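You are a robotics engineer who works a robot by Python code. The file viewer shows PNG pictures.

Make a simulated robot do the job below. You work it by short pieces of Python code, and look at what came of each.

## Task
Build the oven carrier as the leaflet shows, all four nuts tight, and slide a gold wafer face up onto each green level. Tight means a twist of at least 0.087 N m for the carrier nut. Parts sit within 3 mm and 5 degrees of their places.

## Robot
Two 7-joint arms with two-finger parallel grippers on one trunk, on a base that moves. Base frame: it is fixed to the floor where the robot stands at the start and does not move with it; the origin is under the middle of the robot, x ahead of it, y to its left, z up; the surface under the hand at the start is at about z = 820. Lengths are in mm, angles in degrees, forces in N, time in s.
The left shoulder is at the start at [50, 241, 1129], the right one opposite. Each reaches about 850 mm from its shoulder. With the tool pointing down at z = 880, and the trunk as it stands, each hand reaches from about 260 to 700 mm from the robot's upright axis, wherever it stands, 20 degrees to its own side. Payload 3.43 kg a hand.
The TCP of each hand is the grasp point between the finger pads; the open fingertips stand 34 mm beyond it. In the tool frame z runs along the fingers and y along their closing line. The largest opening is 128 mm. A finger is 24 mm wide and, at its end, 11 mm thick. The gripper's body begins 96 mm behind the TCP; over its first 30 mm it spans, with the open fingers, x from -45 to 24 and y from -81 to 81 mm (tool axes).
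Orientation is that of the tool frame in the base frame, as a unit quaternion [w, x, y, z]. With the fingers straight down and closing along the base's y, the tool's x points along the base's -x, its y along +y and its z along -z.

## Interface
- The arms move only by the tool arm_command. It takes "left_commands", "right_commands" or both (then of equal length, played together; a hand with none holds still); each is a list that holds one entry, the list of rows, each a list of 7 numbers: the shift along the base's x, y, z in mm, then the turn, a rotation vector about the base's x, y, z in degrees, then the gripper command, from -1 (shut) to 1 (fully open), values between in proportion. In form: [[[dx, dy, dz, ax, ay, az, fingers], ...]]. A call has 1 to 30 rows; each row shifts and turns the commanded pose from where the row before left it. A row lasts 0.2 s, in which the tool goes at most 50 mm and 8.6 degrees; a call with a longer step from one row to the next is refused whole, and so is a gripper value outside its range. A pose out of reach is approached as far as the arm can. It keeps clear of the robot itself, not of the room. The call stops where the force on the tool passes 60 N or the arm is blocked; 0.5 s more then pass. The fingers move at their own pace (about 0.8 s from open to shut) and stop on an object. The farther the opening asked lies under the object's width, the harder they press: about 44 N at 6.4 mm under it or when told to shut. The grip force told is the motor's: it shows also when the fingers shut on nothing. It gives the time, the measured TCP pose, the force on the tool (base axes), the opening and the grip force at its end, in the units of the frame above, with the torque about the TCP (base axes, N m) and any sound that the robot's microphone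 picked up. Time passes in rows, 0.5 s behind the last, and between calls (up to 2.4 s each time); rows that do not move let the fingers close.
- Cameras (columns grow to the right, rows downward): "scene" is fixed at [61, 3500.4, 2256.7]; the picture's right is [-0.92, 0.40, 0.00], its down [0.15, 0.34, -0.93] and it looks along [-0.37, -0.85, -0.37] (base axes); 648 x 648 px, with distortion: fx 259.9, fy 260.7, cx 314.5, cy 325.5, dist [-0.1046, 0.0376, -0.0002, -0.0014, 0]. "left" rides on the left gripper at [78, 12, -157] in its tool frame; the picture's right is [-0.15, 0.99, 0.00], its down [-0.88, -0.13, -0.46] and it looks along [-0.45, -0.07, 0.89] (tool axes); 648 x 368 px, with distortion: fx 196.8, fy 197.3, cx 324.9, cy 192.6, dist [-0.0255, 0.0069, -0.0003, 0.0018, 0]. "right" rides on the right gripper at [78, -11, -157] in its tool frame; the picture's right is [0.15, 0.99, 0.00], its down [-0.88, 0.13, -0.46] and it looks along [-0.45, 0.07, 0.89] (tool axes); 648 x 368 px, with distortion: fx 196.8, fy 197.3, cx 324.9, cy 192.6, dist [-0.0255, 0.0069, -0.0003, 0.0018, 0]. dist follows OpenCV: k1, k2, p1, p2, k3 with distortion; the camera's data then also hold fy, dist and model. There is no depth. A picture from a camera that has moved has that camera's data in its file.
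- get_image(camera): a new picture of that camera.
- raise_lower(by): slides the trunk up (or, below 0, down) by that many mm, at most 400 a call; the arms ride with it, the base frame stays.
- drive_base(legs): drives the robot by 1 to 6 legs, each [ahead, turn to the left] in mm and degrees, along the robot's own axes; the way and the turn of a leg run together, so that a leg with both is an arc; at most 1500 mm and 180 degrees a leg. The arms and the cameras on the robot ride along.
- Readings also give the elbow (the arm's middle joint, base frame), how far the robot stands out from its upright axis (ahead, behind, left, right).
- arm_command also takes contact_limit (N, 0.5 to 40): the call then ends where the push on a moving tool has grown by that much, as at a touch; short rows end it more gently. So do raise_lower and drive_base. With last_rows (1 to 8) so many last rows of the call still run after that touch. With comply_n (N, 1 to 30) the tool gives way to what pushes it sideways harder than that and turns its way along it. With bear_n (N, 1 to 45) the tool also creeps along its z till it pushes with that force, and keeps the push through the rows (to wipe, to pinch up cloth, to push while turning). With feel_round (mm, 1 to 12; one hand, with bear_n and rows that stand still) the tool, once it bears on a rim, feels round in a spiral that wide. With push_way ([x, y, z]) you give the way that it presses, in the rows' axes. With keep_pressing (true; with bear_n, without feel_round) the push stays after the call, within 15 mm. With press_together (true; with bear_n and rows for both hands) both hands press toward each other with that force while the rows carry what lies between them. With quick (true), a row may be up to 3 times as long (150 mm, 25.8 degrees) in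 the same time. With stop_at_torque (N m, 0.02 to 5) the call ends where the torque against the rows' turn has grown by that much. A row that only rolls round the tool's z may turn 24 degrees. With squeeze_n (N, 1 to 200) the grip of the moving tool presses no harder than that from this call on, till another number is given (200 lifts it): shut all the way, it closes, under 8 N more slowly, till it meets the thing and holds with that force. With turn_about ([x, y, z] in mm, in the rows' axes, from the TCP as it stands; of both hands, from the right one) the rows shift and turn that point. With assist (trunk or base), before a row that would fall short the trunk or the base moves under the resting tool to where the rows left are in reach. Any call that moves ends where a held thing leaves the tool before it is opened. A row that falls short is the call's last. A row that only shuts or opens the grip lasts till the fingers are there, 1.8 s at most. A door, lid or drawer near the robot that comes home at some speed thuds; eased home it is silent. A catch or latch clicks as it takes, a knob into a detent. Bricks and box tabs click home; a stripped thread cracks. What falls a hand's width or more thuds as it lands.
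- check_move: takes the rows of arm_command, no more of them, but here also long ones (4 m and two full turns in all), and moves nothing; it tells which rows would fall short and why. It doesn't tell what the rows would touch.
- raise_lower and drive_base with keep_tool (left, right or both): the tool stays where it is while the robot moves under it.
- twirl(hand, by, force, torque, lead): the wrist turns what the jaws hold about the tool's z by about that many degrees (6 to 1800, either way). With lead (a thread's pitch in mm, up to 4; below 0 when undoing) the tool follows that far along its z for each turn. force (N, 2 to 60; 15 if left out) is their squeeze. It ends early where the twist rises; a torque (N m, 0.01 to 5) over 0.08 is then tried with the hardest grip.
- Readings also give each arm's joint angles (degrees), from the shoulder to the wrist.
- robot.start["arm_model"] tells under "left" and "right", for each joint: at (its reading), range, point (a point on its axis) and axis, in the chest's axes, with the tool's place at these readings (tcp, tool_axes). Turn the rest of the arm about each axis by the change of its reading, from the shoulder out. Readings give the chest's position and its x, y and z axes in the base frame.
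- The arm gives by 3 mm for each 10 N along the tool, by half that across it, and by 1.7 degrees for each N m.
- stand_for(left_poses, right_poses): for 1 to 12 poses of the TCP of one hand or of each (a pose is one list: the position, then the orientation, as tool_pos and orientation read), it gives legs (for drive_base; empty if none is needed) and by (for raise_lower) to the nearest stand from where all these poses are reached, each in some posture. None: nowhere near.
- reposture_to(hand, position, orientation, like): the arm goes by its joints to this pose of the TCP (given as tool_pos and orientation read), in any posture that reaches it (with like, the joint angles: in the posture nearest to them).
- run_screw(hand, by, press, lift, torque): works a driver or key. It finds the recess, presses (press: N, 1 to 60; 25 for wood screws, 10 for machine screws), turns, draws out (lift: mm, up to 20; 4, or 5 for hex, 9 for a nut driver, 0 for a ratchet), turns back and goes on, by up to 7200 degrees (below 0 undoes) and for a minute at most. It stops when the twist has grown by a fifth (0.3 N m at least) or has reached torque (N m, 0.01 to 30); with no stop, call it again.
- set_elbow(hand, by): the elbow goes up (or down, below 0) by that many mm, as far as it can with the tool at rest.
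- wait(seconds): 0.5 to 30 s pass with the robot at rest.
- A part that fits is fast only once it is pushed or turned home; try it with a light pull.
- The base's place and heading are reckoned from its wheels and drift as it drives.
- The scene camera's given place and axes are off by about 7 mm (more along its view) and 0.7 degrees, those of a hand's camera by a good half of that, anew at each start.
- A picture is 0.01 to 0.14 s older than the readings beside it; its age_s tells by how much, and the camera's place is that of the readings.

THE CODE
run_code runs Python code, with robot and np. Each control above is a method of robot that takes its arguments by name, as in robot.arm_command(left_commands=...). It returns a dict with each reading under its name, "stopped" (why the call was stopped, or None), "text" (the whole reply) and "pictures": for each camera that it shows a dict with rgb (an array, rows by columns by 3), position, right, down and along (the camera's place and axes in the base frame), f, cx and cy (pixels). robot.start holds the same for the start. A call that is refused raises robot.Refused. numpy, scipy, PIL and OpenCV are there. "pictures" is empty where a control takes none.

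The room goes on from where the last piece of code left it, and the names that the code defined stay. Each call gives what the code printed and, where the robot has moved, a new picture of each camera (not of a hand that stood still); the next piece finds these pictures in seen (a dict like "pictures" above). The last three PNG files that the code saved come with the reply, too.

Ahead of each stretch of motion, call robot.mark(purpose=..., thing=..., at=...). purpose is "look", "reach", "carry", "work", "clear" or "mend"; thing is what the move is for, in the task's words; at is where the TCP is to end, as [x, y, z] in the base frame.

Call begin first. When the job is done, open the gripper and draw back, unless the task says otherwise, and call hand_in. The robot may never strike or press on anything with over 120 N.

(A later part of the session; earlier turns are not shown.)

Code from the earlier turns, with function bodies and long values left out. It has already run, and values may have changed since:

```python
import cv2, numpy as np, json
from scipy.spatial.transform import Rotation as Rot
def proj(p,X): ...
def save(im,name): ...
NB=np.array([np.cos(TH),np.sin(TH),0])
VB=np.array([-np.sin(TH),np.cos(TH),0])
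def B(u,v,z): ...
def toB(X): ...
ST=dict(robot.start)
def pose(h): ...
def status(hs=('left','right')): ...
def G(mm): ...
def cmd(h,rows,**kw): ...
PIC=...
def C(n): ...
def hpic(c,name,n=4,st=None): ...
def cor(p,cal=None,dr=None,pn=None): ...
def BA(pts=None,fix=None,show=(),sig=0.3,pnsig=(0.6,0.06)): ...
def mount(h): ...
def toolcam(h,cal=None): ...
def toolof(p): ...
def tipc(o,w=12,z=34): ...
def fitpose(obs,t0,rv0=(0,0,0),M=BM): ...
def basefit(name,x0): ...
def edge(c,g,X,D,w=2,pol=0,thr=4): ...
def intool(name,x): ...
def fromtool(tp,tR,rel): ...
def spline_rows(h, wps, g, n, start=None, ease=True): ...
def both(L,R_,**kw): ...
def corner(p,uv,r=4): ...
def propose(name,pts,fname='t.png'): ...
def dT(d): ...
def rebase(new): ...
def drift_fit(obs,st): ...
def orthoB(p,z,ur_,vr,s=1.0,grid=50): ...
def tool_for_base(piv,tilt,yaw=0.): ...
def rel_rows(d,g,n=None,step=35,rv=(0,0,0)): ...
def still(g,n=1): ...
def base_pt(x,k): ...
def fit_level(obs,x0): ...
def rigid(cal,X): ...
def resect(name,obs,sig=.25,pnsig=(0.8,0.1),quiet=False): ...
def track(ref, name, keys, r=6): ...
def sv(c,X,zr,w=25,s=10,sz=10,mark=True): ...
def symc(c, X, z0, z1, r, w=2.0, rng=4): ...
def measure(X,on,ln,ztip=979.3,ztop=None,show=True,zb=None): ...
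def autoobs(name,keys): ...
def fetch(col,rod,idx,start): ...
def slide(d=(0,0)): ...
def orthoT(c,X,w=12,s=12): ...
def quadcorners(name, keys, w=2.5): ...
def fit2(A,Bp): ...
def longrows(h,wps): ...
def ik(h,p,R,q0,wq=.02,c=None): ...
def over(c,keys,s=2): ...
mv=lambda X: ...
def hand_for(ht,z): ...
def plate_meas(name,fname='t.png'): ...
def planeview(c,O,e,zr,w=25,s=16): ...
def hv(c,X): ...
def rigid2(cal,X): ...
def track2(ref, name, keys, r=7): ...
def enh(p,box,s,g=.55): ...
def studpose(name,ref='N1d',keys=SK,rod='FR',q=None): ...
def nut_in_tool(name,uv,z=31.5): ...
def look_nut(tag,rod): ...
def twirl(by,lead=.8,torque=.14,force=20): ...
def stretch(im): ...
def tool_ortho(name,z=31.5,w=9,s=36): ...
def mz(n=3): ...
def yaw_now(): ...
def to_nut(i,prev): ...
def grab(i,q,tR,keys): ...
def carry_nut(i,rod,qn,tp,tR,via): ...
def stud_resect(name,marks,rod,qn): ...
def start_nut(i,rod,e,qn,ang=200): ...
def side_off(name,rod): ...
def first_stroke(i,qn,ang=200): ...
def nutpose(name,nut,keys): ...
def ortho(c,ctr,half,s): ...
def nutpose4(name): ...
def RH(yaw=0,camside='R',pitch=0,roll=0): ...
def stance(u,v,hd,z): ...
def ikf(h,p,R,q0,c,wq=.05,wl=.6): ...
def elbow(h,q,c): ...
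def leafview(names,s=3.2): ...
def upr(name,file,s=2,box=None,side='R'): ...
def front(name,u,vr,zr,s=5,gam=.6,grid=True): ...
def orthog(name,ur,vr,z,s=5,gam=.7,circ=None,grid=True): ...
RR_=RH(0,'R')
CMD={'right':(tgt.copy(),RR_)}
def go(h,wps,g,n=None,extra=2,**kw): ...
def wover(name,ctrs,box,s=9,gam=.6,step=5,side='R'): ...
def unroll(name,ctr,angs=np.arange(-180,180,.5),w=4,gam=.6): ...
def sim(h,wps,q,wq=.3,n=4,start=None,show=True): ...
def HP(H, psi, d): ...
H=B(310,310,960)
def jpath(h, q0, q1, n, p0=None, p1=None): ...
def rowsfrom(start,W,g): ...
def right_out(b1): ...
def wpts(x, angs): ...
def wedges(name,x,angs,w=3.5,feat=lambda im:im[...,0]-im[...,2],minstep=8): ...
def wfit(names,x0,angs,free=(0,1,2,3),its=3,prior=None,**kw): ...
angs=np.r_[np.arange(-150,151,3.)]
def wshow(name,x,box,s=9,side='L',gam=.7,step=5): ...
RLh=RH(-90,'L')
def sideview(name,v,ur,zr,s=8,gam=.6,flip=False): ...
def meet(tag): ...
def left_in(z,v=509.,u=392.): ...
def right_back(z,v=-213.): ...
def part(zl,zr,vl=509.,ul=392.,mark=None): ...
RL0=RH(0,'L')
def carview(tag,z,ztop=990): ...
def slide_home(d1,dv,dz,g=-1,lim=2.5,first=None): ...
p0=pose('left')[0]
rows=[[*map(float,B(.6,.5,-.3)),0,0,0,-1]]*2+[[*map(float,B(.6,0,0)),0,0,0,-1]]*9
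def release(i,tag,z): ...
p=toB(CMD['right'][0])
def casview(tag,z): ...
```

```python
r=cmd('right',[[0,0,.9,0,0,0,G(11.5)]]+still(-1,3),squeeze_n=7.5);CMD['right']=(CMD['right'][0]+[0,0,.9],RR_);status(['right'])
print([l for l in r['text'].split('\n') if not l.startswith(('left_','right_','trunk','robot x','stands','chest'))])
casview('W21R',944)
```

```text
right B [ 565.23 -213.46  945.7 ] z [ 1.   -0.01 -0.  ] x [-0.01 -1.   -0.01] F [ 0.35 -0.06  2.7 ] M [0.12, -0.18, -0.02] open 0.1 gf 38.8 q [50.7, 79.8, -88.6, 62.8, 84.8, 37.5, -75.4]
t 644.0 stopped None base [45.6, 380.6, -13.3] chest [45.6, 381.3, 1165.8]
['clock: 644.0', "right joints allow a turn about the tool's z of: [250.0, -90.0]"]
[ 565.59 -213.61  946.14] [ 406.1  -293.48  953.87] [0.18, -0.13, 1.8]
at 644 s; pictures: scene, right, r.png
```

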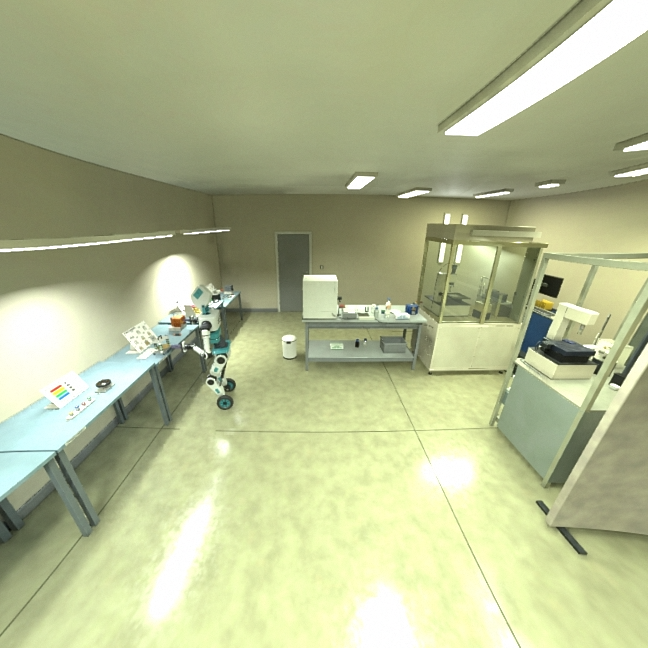

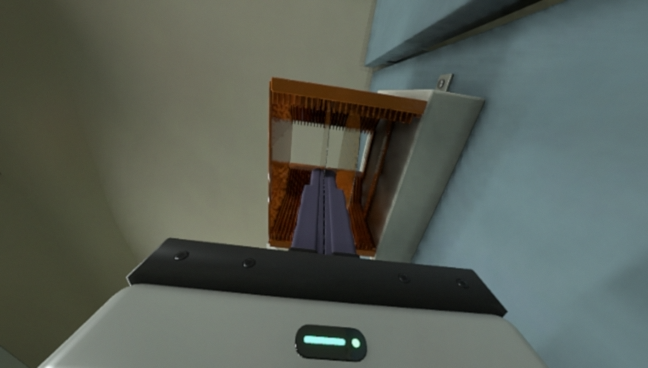

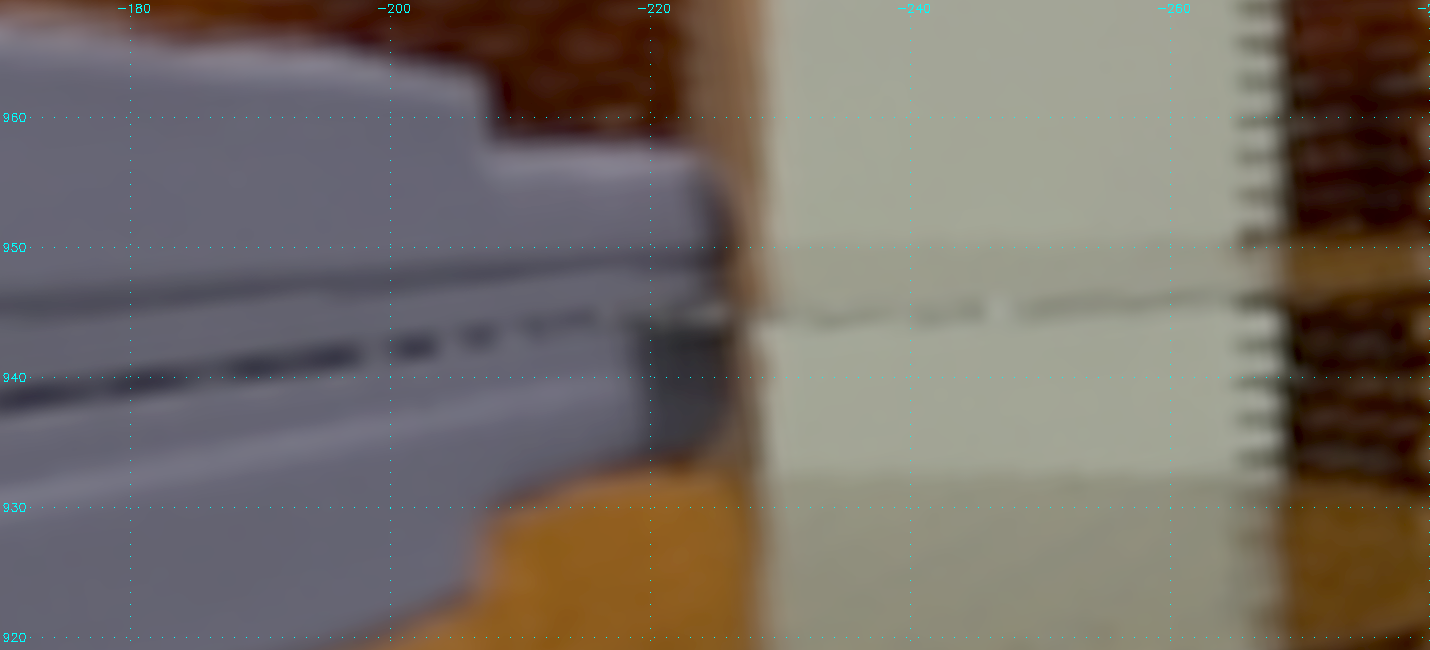

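```python
robot.mark(purpose='carry',thing='gold wafer 2 out of the cassette',at=list(map(float,B(412,-212,947))))
rv=NB*.3
rows=[[*map(float,B(-2.5,0,.9)),*map(float,rv),-1],[*map(float,B(-2.5,0,0)),0,0,0,-1]]+still(-1,3)
r=cmd('right',rows,squeeze_n=200);status(['right']);F=toB(np.array(ST['right_mean force']));print(F,toB(np.array(ST['right_moment'])))
CMD['right']=(CMD['right'][0]+B(-5,0,.9),Rot.from_rotvec(rv,degrees=True).as_matrix()@RR_)
if np.linalg.norm(F)<1.0:
    r=cmd('right',[[*map(float,B(-5,0.04,0)),0,0,0,-1]]*17,contact_limit=2.5);status(['right'])
    CMD['right']=(CMD['right'][0]+B(-85,.68,0),CMD['right'][1]) if not r['stopped'] else pose('right')
```

```text
right B [ 560.11 -213.73  946.  ] z [ 1. -0.  0.] x [-0.   -1.   -0.01] F [0.03 0.67 1.2 ] M [0.06, -0.18, -0.01] open 0.1 gf 38.0 q [50.0, 80.8, -88.6, 64.4, 85.9, 38.1, -76.3]
t 645.1 stopped None base [45.6, 380.6, -13.3] chest [45.7, 381.2, 1165.7]
[0.28 0.25 1.68] [ 0.13 -0.14 -0.01]
at 645 s; pictures: scene, right
```

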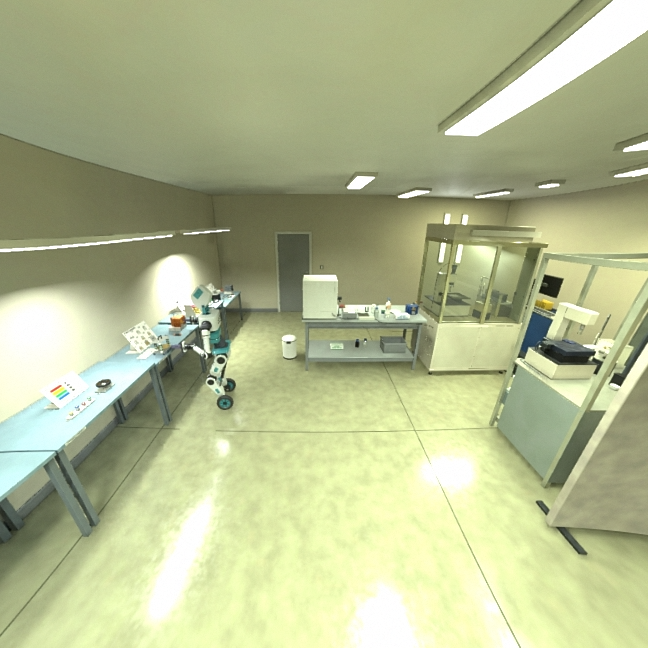

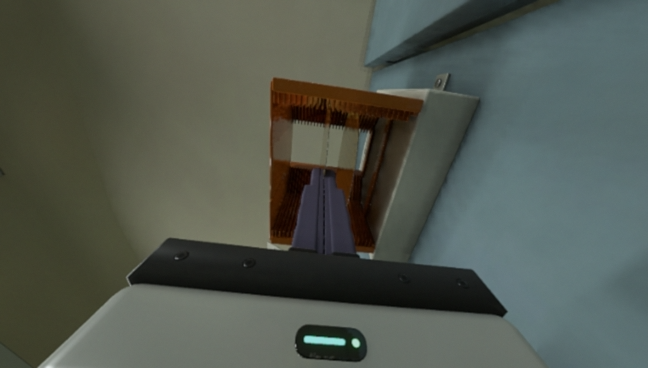

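```python
rv=NB*.25
rows=[[*map(float,B(-5,0.04,.8)),*map(float,rv),-1]]+[[*map(float,B(-5,0.04,0)),0,0,0,-1]]*5+still(-1,2)
r=cmd('right',rows,contact_limit=3);status(['right']);F=toB(np.array(ST['right_mean force']));print(F,toB(np.array(ST['right_moment'])))
CMD['right']=(CMD['right'][0]+B(-30,.24,.8),Rot.from_rotvec(rv,degrees=True).as_matrix()@CMD['right'][1]) if not r['stopped'] else pose('right')
if np.linalg.norm(F)<1.5 and not r['stopped']:
    r=cmd('right',[[*map(float,B(-5,0.04,0)),0,0,0,-1]]*11,contact_limit=2.5);status(['right'])
    CMD['right']=(CMD['right'][0]+B(-55,.44,0),CMD['right'][1]) if not r['stopped'] else pose('right')
hpic('right','W22R',10);save(front('W22R',toB(pose('right')[0])[0]+86,(-310,-150),(915,975),9),'r.png')
```

```text
right B [ 529.93 -212.84  947.3 ] z [ 1.   -0.   -0.01] x [-0.   -1.   -0.01] F [-0.08  0.18 -2.4 ] M [0.13, 0.12, 0.04] open 0.1 gf 38.8 q [47.5, 86.2, -88.9, 72.0, 89.5, 40.3, -79.9]
t 647.4 stopped None base [45.6, 380.6, -13.3] chest [45.9, 380.9, 1165.7]
[ 0.17  0.03 -0.86] [0.07 0.16 0.04]
right B [ 475.31 -213.46  947.2 ] z [ 1.   -0.   -0.01] x [-0.   -1.   -0.01] F [-0.22  0.01 -0.8 ] M [0.08, 0.1, 0.0] open 0.1 gf 39.0 q [43.1, 93.9, -91.6, 82.0, 93.2, 47.3, -82.7]
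t 650.0 stopped None base [45.6, 380.7, -13.3] chest [45.8, 381.0, 1165.7]
at 650 s; pictures: scene, right, r.png
```

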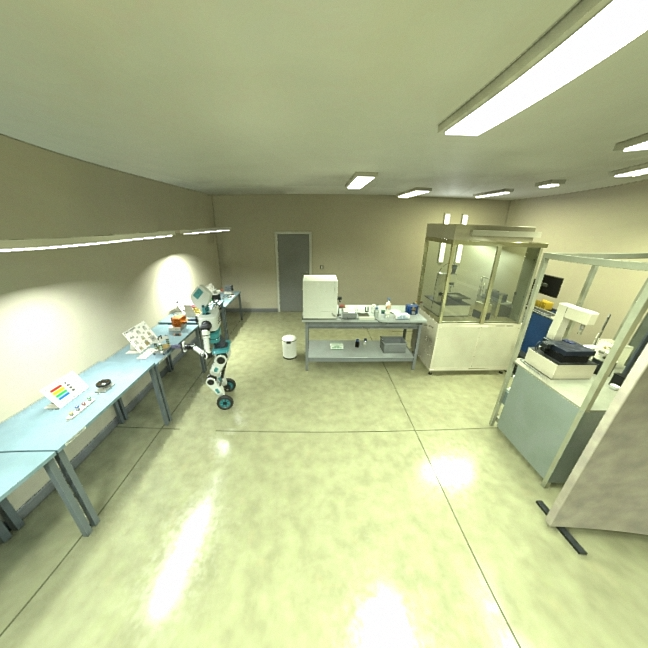

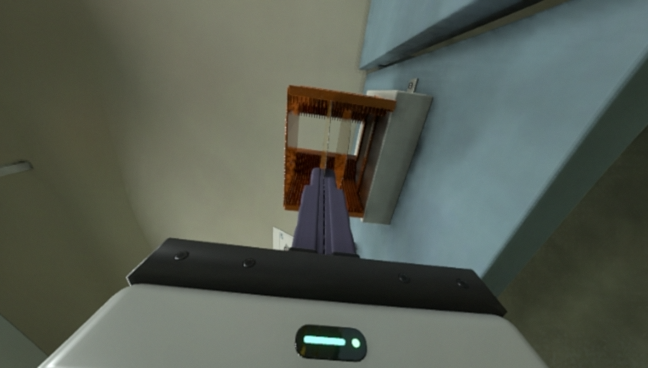

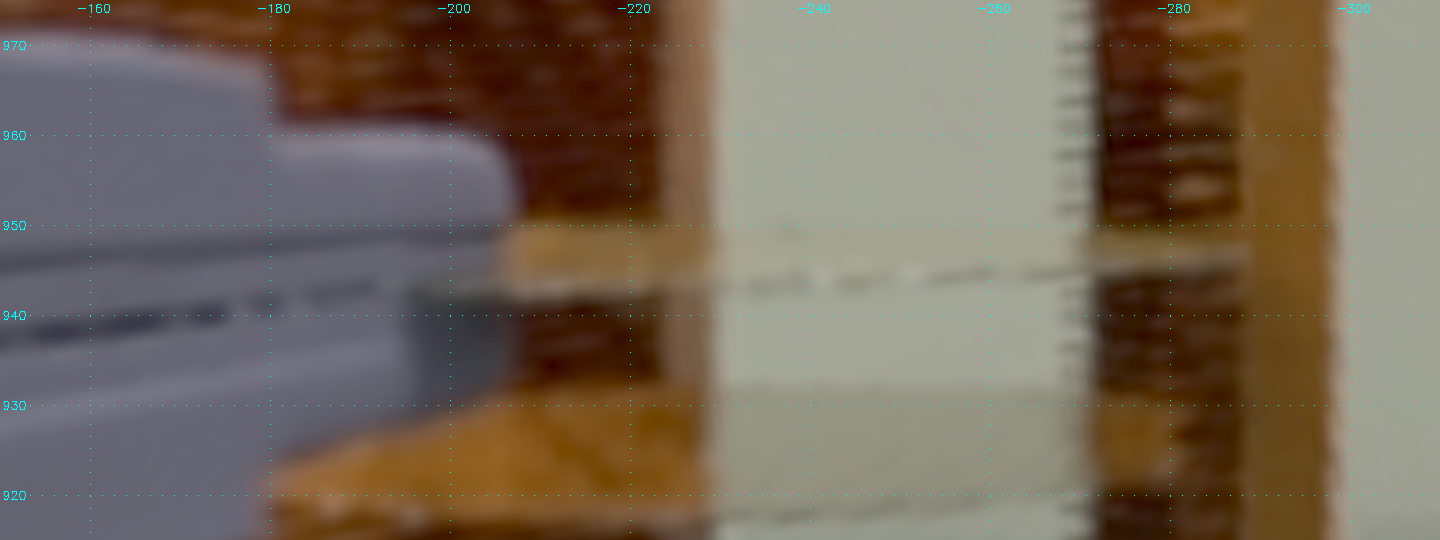

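```python
def to_meet(i,tag,hz=90):
    b1=toB(CMD['right'][0]);z=b1[2];f=lambda s:z+(960-z)*s
    WR=[(B(412,b1[1]+.5,z),CMD['right'][1]),(B(385,-130,f(.2)),RH(20,'R')),(B(362,-20,f(.5)),RH(45,'R')),(B(333,110,f(.85)),RH(70,'R')),(HP(H,90,86.5),RH(90,'R'))]
    pl=toB(CMD['left'][0]);g=lambda s:pl[2]+(960+hz-pl[2])*s
    WL=[(B(325,512,g(.15)),RH(-10,'L')),(B(297,513,g(.55)),RH(-45,'L')),(B(304,478,g(.9)),RH(-77,'L')),(B(310,458,g(1)),RLh)]
    rR=spline_rows('right',WR,-1,28,start=CMD['right'])+still(-1,2);rL=spline_rows('left',WL,G(12),28,start=CMD['left'])+still(G(12),2)
    t=both(rL,rR,check=True);print(len(rR),len(rL),t)
    if 'every row' not in t: return False
    robot.mark(purpose='carry',thing=f'gold wafer {i} to the left hand (turning its flat to the front)',at=list(map(float,WR[-1][0])))
    r=both(rL,rR);status()
    if r['stopped']: CMD['left']=pose('left');CMD['right']=pose('right');return False
    CMD['right']=WR[-1];CMD['left']=WL[-1]
    hpic('left',tag+'L',10);hpic('right',tag+'R',10);print(toB(toolof(PIC[tag+'L'])[0]),toB(toolof(PIC[tag+'R'])[0]));return True
if to_meet(2,'W23'):
    x=wfit(['W23L'],[309.5,308,960,90,0,0],angs)
    x2=wfit(['W23L'],x,angs,free=(0,1,2,3,4,5))
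    save(orthog('W23L',(220,400),(200,410),x2[2],4.5,circ=(x2[0],x2[1])),'r.png')
    save(np.vstack([wshow('W7R',[308.7,308.5,958.3,90,0,0],(305,100,350,215),12,'R',step=10),wshow('W23R',[308.7,308.5,toB(toolof(PIC['W23R'])[0])[2]-.5,90,0,0],(305,100,350,215),12,'R',step=10)]),'s.png')
```

```text
30 30 every row is in reach
left B [ 310.19  457.99 1050.  ] z [ 0.01 -1.    0.  ] x [ 1.    0.01 -0.  ] F [-0.22  0.01 -0.2 ] M [-0.03, -0.01, 0.02] open 12.1 gf 0.1 q [48.2, 41.7, -53.4, 96.3, -34.3, 57.9, 9.8]
right B [309.87 223.66 957.4 ] z [ 0.    1.   -0.01] x [ 1. -0.  0.] F [ 0.17  0.62 -0.9 ] M [0.0, 0.0, 0.0] open 0.1 gf 38.1 q [42.2, 79.5, -75.7, 101.9, 3.4, 59.0, -35.4]
t 656.3 stopped None base [45.6, 380.6, -13.3] chest [46.2, 381.1, 1167.0]
[ 308.68  456.55 1049.59] [309.46 222.14 958.19]
wafer [307.27 303.8  959.26  85.58   0.     0.  ] n 101 rms 0.51 sd [0.36 1.35 0.52 2.02]
wafer [307.65 306.32 959.64  88.69   0.42  -1.04] n 101 rms 0.19 sd [0.09 0.3  0.1  0.71 0.06 0.05]
at 656 s; pictures: scene, right, left, r.png, s.png
```

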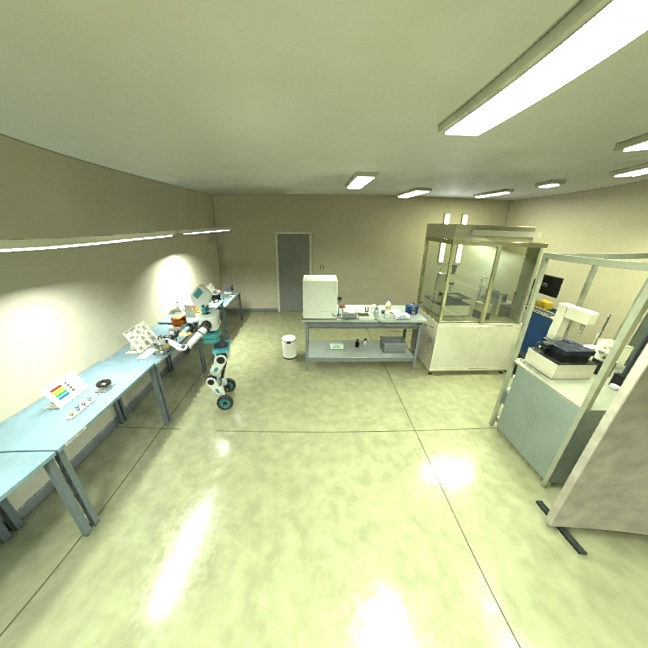

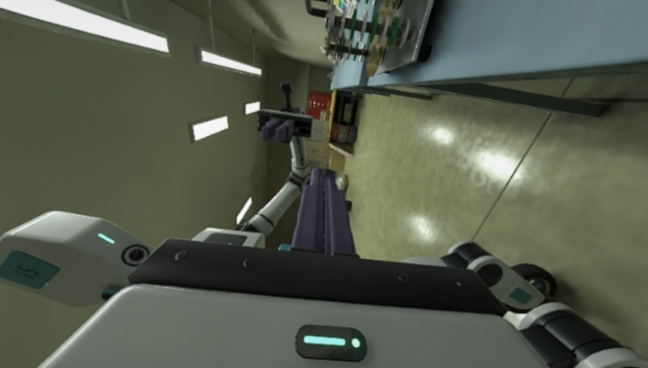

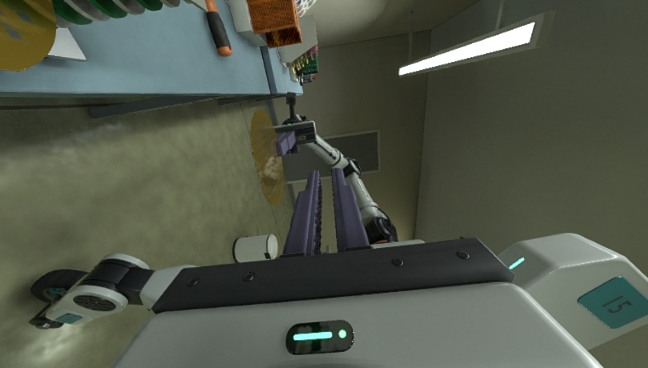

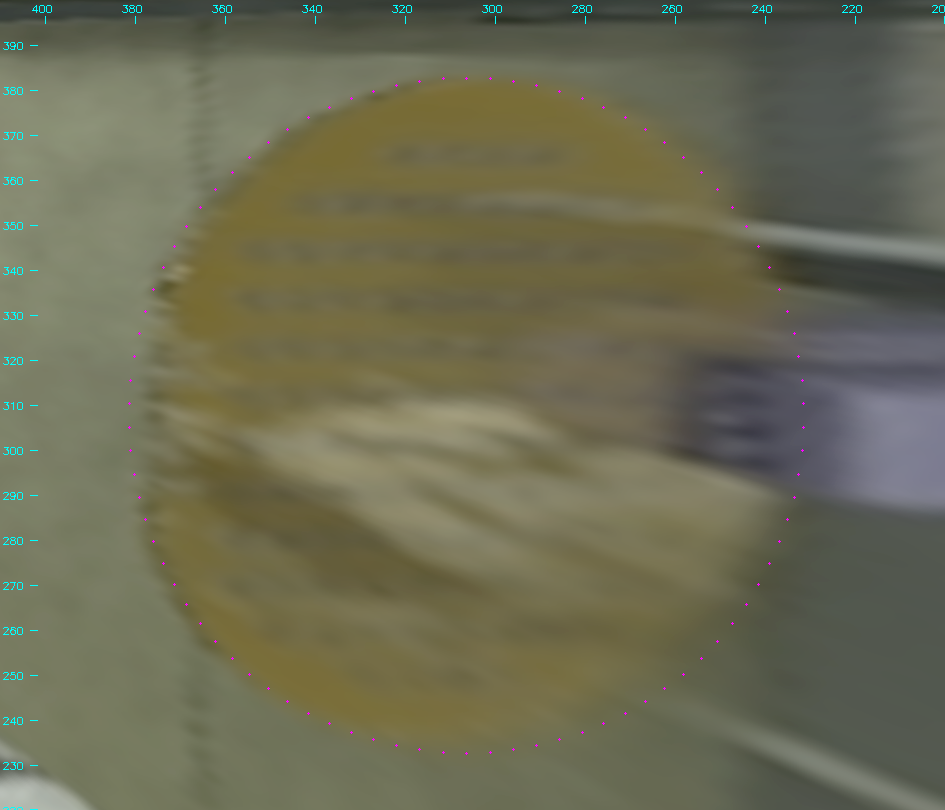

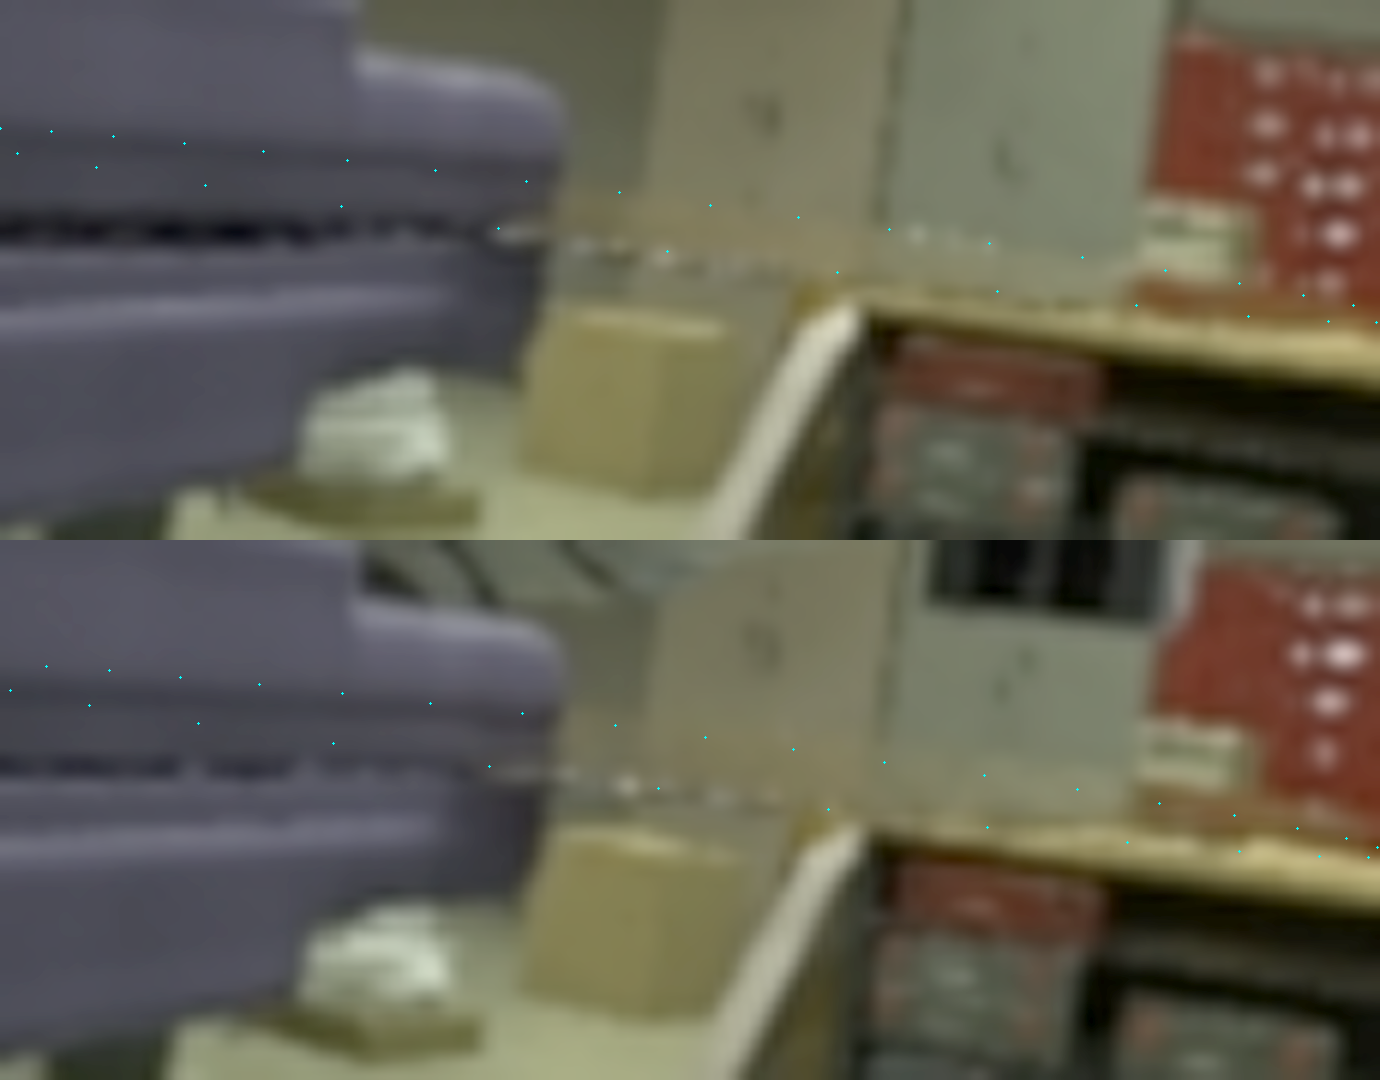

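```python
def approach(i,tag,u,z,rv):
    robot.mark(purpose='reach',thing=f'gold wafer {i} at its flat',at=list(map(float,B(u,387,z))))
    WL=[(B(u,448,z+28),RLh),(B(u,439,z+3),RLh),(B(u,429,z),RLh)]
    Rn=Rot.from_rotvec(rv,degrees=True).as_matrix()@CMD['right'][1]
    rL=spline_rows('left',WL,G(12),7,start=CMD['left'])+still(G(12),2);n=len(rL)-2
    rR=[[0,0,0,*map(float,rv/n),-1]]*n+still(-1,2)
    r=both(rL,rR);status();CMD['left']=WL[-1];CMD['right']=(CMD['right'][0],Rn)
    hpic('left',tag+'L',10);hpic('right',tag+'R',10);print(toB(toolof(PIC[tag+'L'])[0]),toB(C(tag+'L')['position']),toB(toolof(PIC[tag+'R'])[0]),toB(C(tag+'R')['position']))
    save(np.vstack([sideview(tag+'L',376,(230,400),(940,980),8.4),sideview(tag+'L',376,(260,380),(940,980),12)[:,:1428],sideview(tag+'R',376,(260,380),(935,985),12,flip=True)[:,:1428]]),'r.png')
approach(2,'W24',308.7,959.5,1.1*VB-.4*NB)
```

```text
left B [308.06 428.14 958.6 ] z [ 0.01 -1.    0.  ] x [ 1.    0.01 -0.  ] F [-1.39 -0.06  0.2 ] M [0.0, -0.01, -0.04] open 12.1 gf 0.0 q [40.8, 35.1, -56.3, 88.6, -37.5, 58.2, -0.9]
right B [308.32 222.98 959.9 ] z [ 0.    1.   -0.01] x [ 1.   -0.   -0.02] F [ 0.14  0.17 -0.9 ] M [0.0, 0.02, 0.02] open 0.1 gf 37.6 q [42.3, 79.7, -75.7, 101.9, 3.4, 59.1, -34.2]
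t 658.1 stopped None base [45.6, 380.6, -13.3] chest [46.2, 381.2, 1167.0]
[307.64 426.51 960.7 ] [390.21 587.57 970.73] [307.74 221.02 958.87] [387.45  61.48 967.27]
at 658 s; pictures: scene, left, r.png
```

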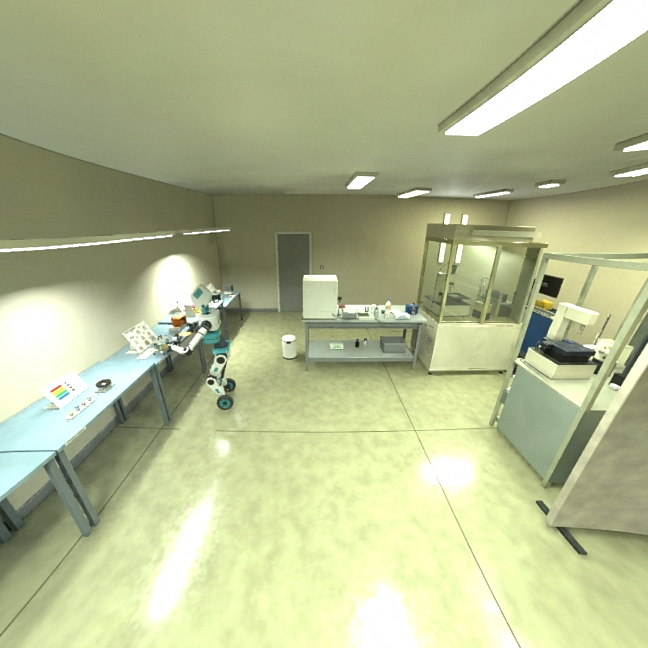

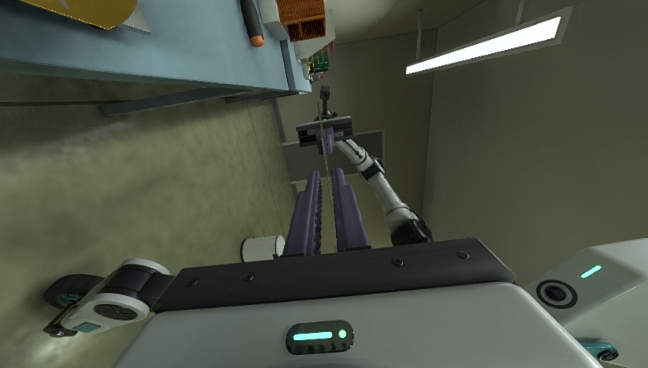

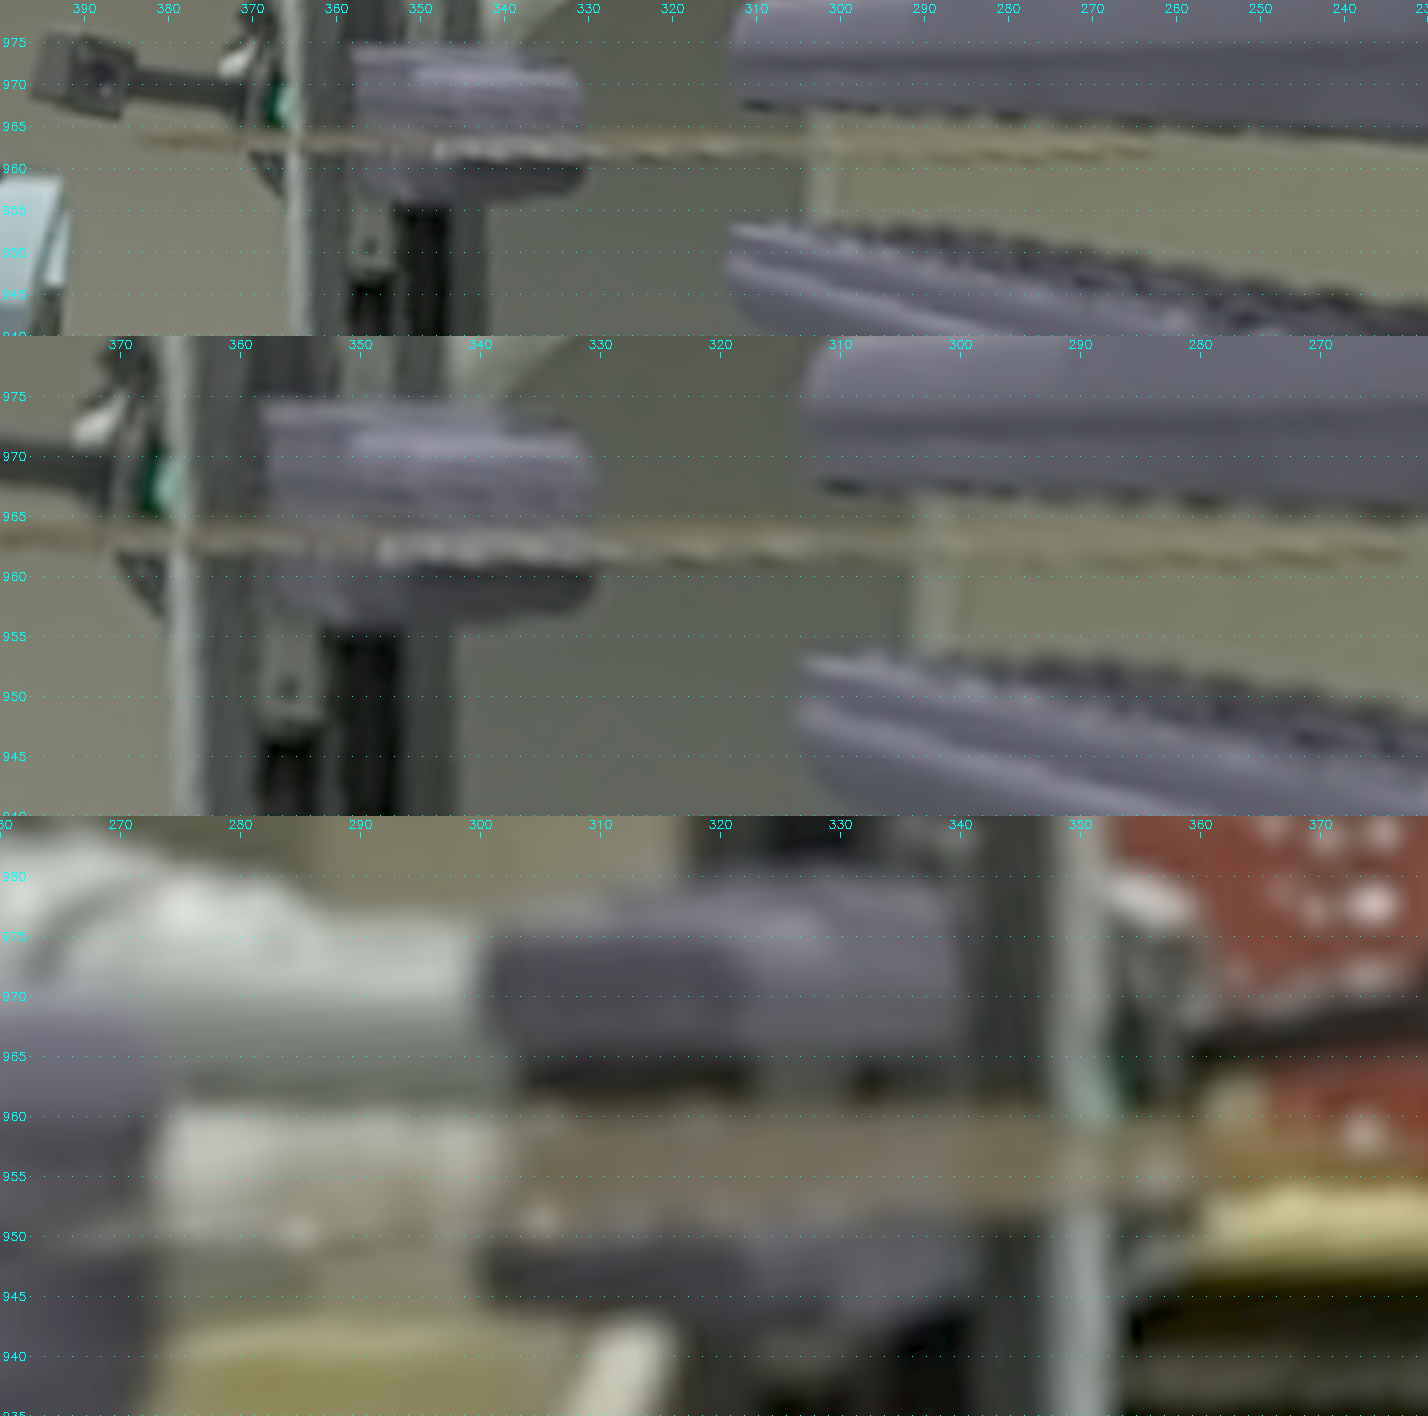

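```python
p=toB(CMD['left'][0]);Rn=Rot.from_rotvec(.7*NB,degrees=True).as_matrix()@RLh
r=go('left',[(B(p[0]-1.6,387.5,p[2]-.2),Rn)],G(12),8,contact_limit=2.5)
meet('W25')
```

```text
left B [306.51 386.98 959.  ] z [ 0. -1. -0.] x [ 1.  0. -0.] F [ 0.27  0.88 -0.2 ] M [0.0, 0.01, 0.03] open 12.1 gf 0.1 q [41.7, 31.2, -59.0, 90.0, -40.5, 52.9, 1.1]
t 660.6 stopped None base [45.6, 380.6, -13.3] chest [46.2, 381.1, 1167.0]
[306.05 386.62 958.58] [388.85 547.47 969.85] [307.74 221.02 958.76] [387.45  61.48 967.17]
at 661 s; pictures: scene, left, r.png
```

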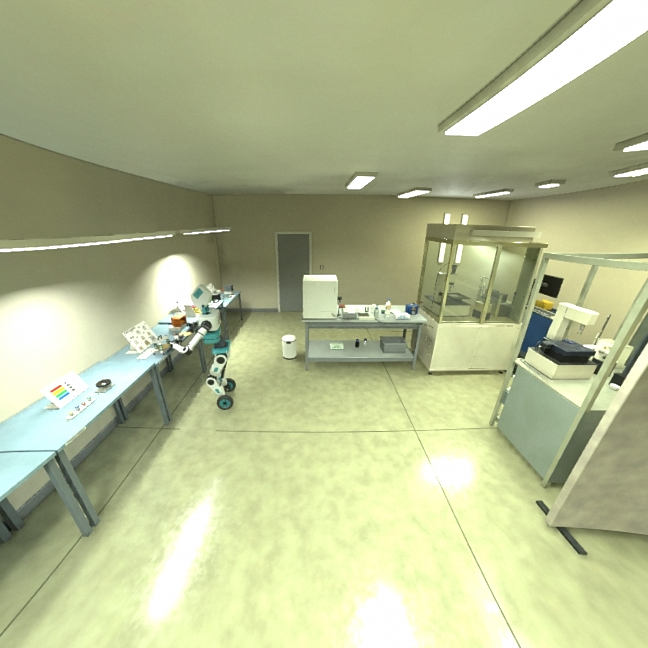

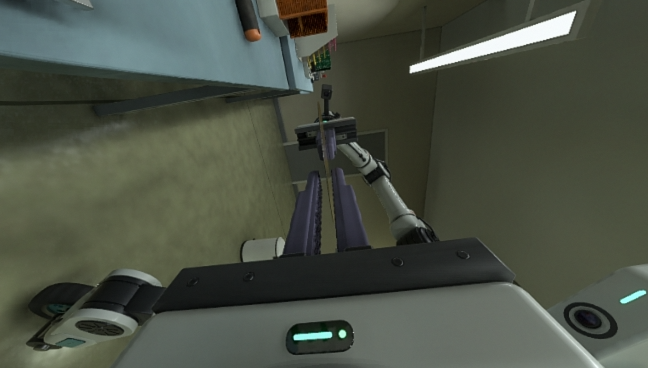

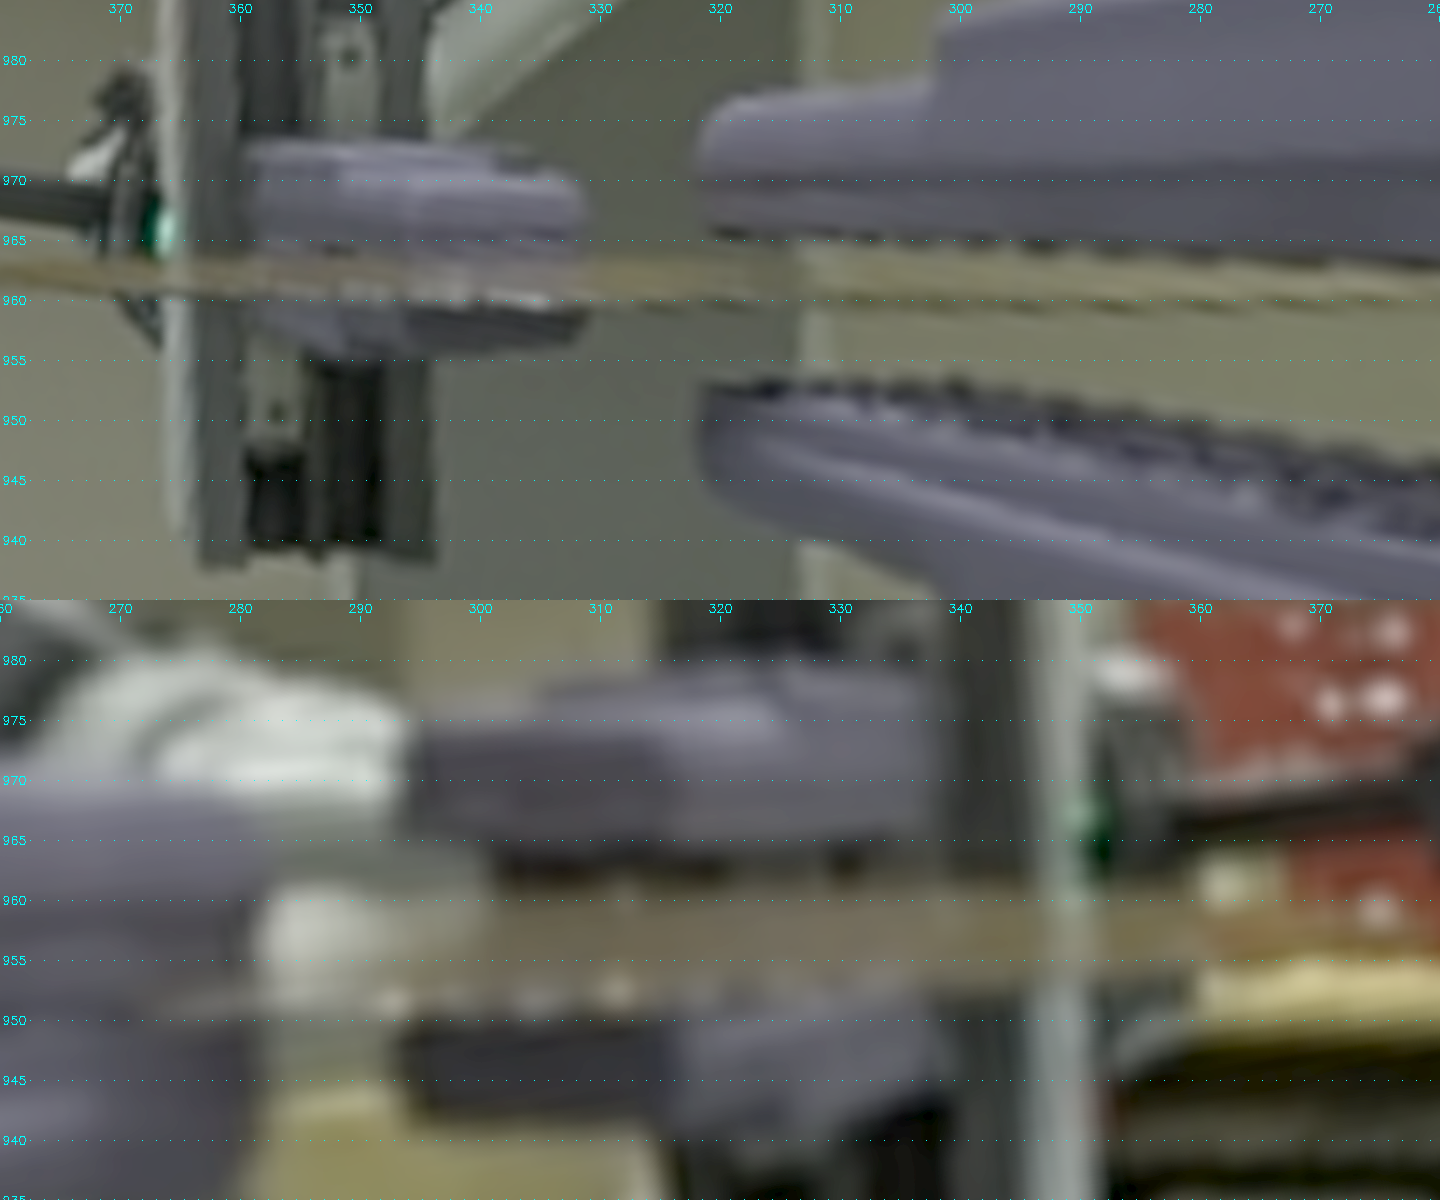

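```python
r=cmd('left',[[0,0,1.6,0,0,0,G(12)]]+still(G(12),2));CMD['left']=(CMD['left'][0]+[0,0,1.6],CMD['left'][1]);status(['left'])
meet('W26')
```

```text
left B [306.31 387.43 959.2 ] z [ 0.   -1.   -0.01] x [ 1.  0. -0.] F [-0.37 -0.16 -0.9 ] M [-0.03, -0.02, -0.03] open 12.1 gf 0.1 q [41.8, 31.3, -59.0, 90.2, -40.5, 52.8, 1.3]
t 661.3 stopped None base [45.6, 380.6, -13.3] chest [46.2, 381.1, 1167.0]
[306.97 388.22 960.62] [389.65 549.14 971.85] [307.65 220.98 958.77] [387.36  61.44 967.17]
at 661 s; pictures: scene, r.png
```

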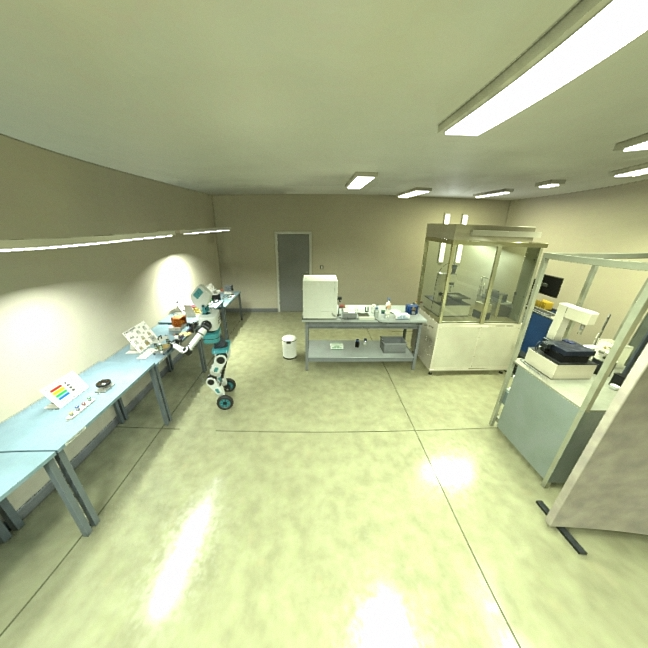

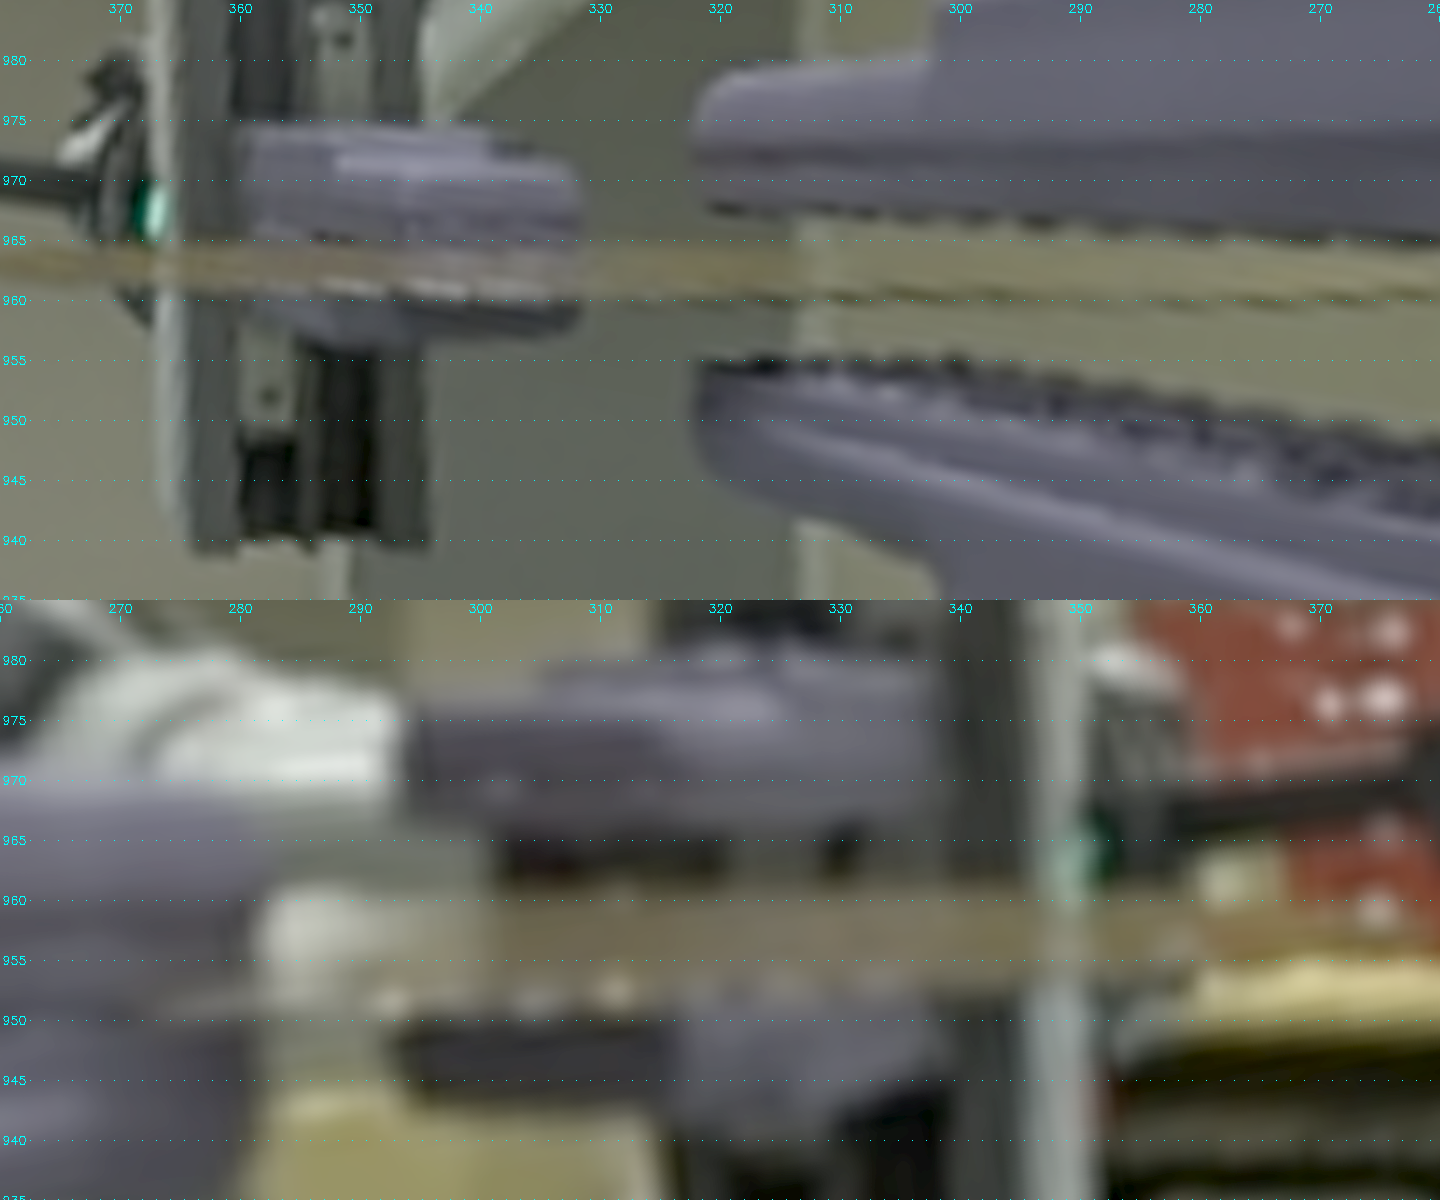

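```python
def handover(i,tag):
    r=cmd('left',still(-1,3),squeeze_n=7.5);status();print(ST['left_mean force'],ST['right_mean force'],[l for l in r['text'].split('\n') if not l.startswith(('left_','right_','trunk','robot x','stands','chest'))])
    hpic('left',tag+'a',6)
    if r['stopped'] or ST['left_opening']>1: return False
    r=cmd('left',still(-1,2),squeeze_n=200);status(['left'])
    if ST['left_grip_force']<20 or r['stopped']: return False
    robot.mark(purpose='clear',thing=f'gold wafer {i} (right hand lets go)',at=list(map(float,B(310,178,960))))
    r=cmd('right',still(G(11.5),1));status();meet(tag);return True
print(handover(2,'W27'))
def toolside(name,zt,xr,yr,s=12,gam=.6):
    # picture laid on the tool plane z=zt, in tool x (leftwards) and y (up)
    c=C(name);tp,tR=toolof(PIC[name]);Y,X=np.meshgrid(np.arange(yr[1],yr[0],-1/s),np.arange(xr[1],xr[0],-1/s),indexing='ij')
    W=tp+X[...,None]*tR[:,0]+Y[...,None]*tR[:,1]+zt*tR[:,2];uv=np.nan_to_num(proj(c,W),nan=-10).astype(np.float32)
    im=cv2.remap(c['rgb'].astype(np.uint8),uv[...,0],uv[...,1],cv2.INTER_CUBIC);im=(255*(im/255.)**gam).astype(np.uint8)
    for y in np.arange(np.ceil(yr[0]/5)*5,yr[1],5):
        r=int((yr[1]-y)*s);cv2.putText(im,str(int(y)),(2,r+4),0,.4,(0,255,255));im[min(r,im.shape[0]-1),30::14]=(0,255,255)
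    for x in np.arange(np.ceil(xr[0]/5)*5,xr[1],5):
        k=min(int((xr[1]-x)*s),im.shape[1]-1);cv2.putText(im,str(int(x)),(k-8,12),0,.4,(0,255,255));im[16:22,k]=(0,255,255)
    return im
save(np.vstack([toolside(n,78,(-25,90),(-15,15)) for n in ('W12L','W27L')]),'s.png')
```

```text
left B [306.58 387.55 959.5 ] z [ 0.01 -1.   -0.01] x [ 1.    0.01 -0.  ] F [-0.26  0.1  -0.5 ] M [0.01, -0.03, 0.01] open 0.8 gf 1.4 q [42.0, 31.4, -59.1, 90.4, -40.8, 52.7, 1.6]
right B [308.36 222.89 959.9 ] z [ 0.    1.   -0.01] x [ 1.   -0.   -0.02] F [-0.49  0.11 -0.4 ] M [0.01, 0.04, -0.03] open 0.1 gf 38.5 q [42.3, 79.7, -75.7, 101.9, 3.4, 59.1, -34.2]
t 663.3 stopped None base [45.6, 380.6, -13.3] chest [46.2, 381.1, 1167.0]
[-0.12, -0.1, 0.13] [0.05, 0.08, -0.3] ['clock: 663.3', "left joints allow a turn about the tool's z of: [190.0, -230.0]"]
left B [306.49 387.51 959.4 ] z [ 0.01 -1.   -0.01] x [ 1.    0.01 -0.  ] F [-0.34  0.29  0.  ] M [-0.01, -0.02, -0.01] open 0.8 gf 1.4 q [42.0, 31.4, -59.1, 90.4, -40.8, 52.6, 1.7]
t 663.8 stopped None base [45.6, 380.6, -13.3] chest [46.2, 381.1, 1167.0]
False
Traceback (most recent call last):
  File "code151", line 20, in <module>
    save(np.vstack([toolside(n,78,(-25,90),(-15,15)) for n in ('W12L','W27L')]),'s.png')
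                    ~~~~~~~~^^^^^^^^^^^^^^^^^^^^^^^^
  File "code151", line 12, in toolside
    c=C(name);tp,tR=toolof(PIC[name]);Y,X=np.meshgrid(np.arange(yr[1],yr[0],-1/s),np.arange(xr[1],xr[0],-1/s),indexing='ij')
  File "code10", line 17, in C
    def C(n): return cor(PIC[n])
                         ~~~^^^
KeyError: 'W27L'
at 664 s; pictures: scene, left
```

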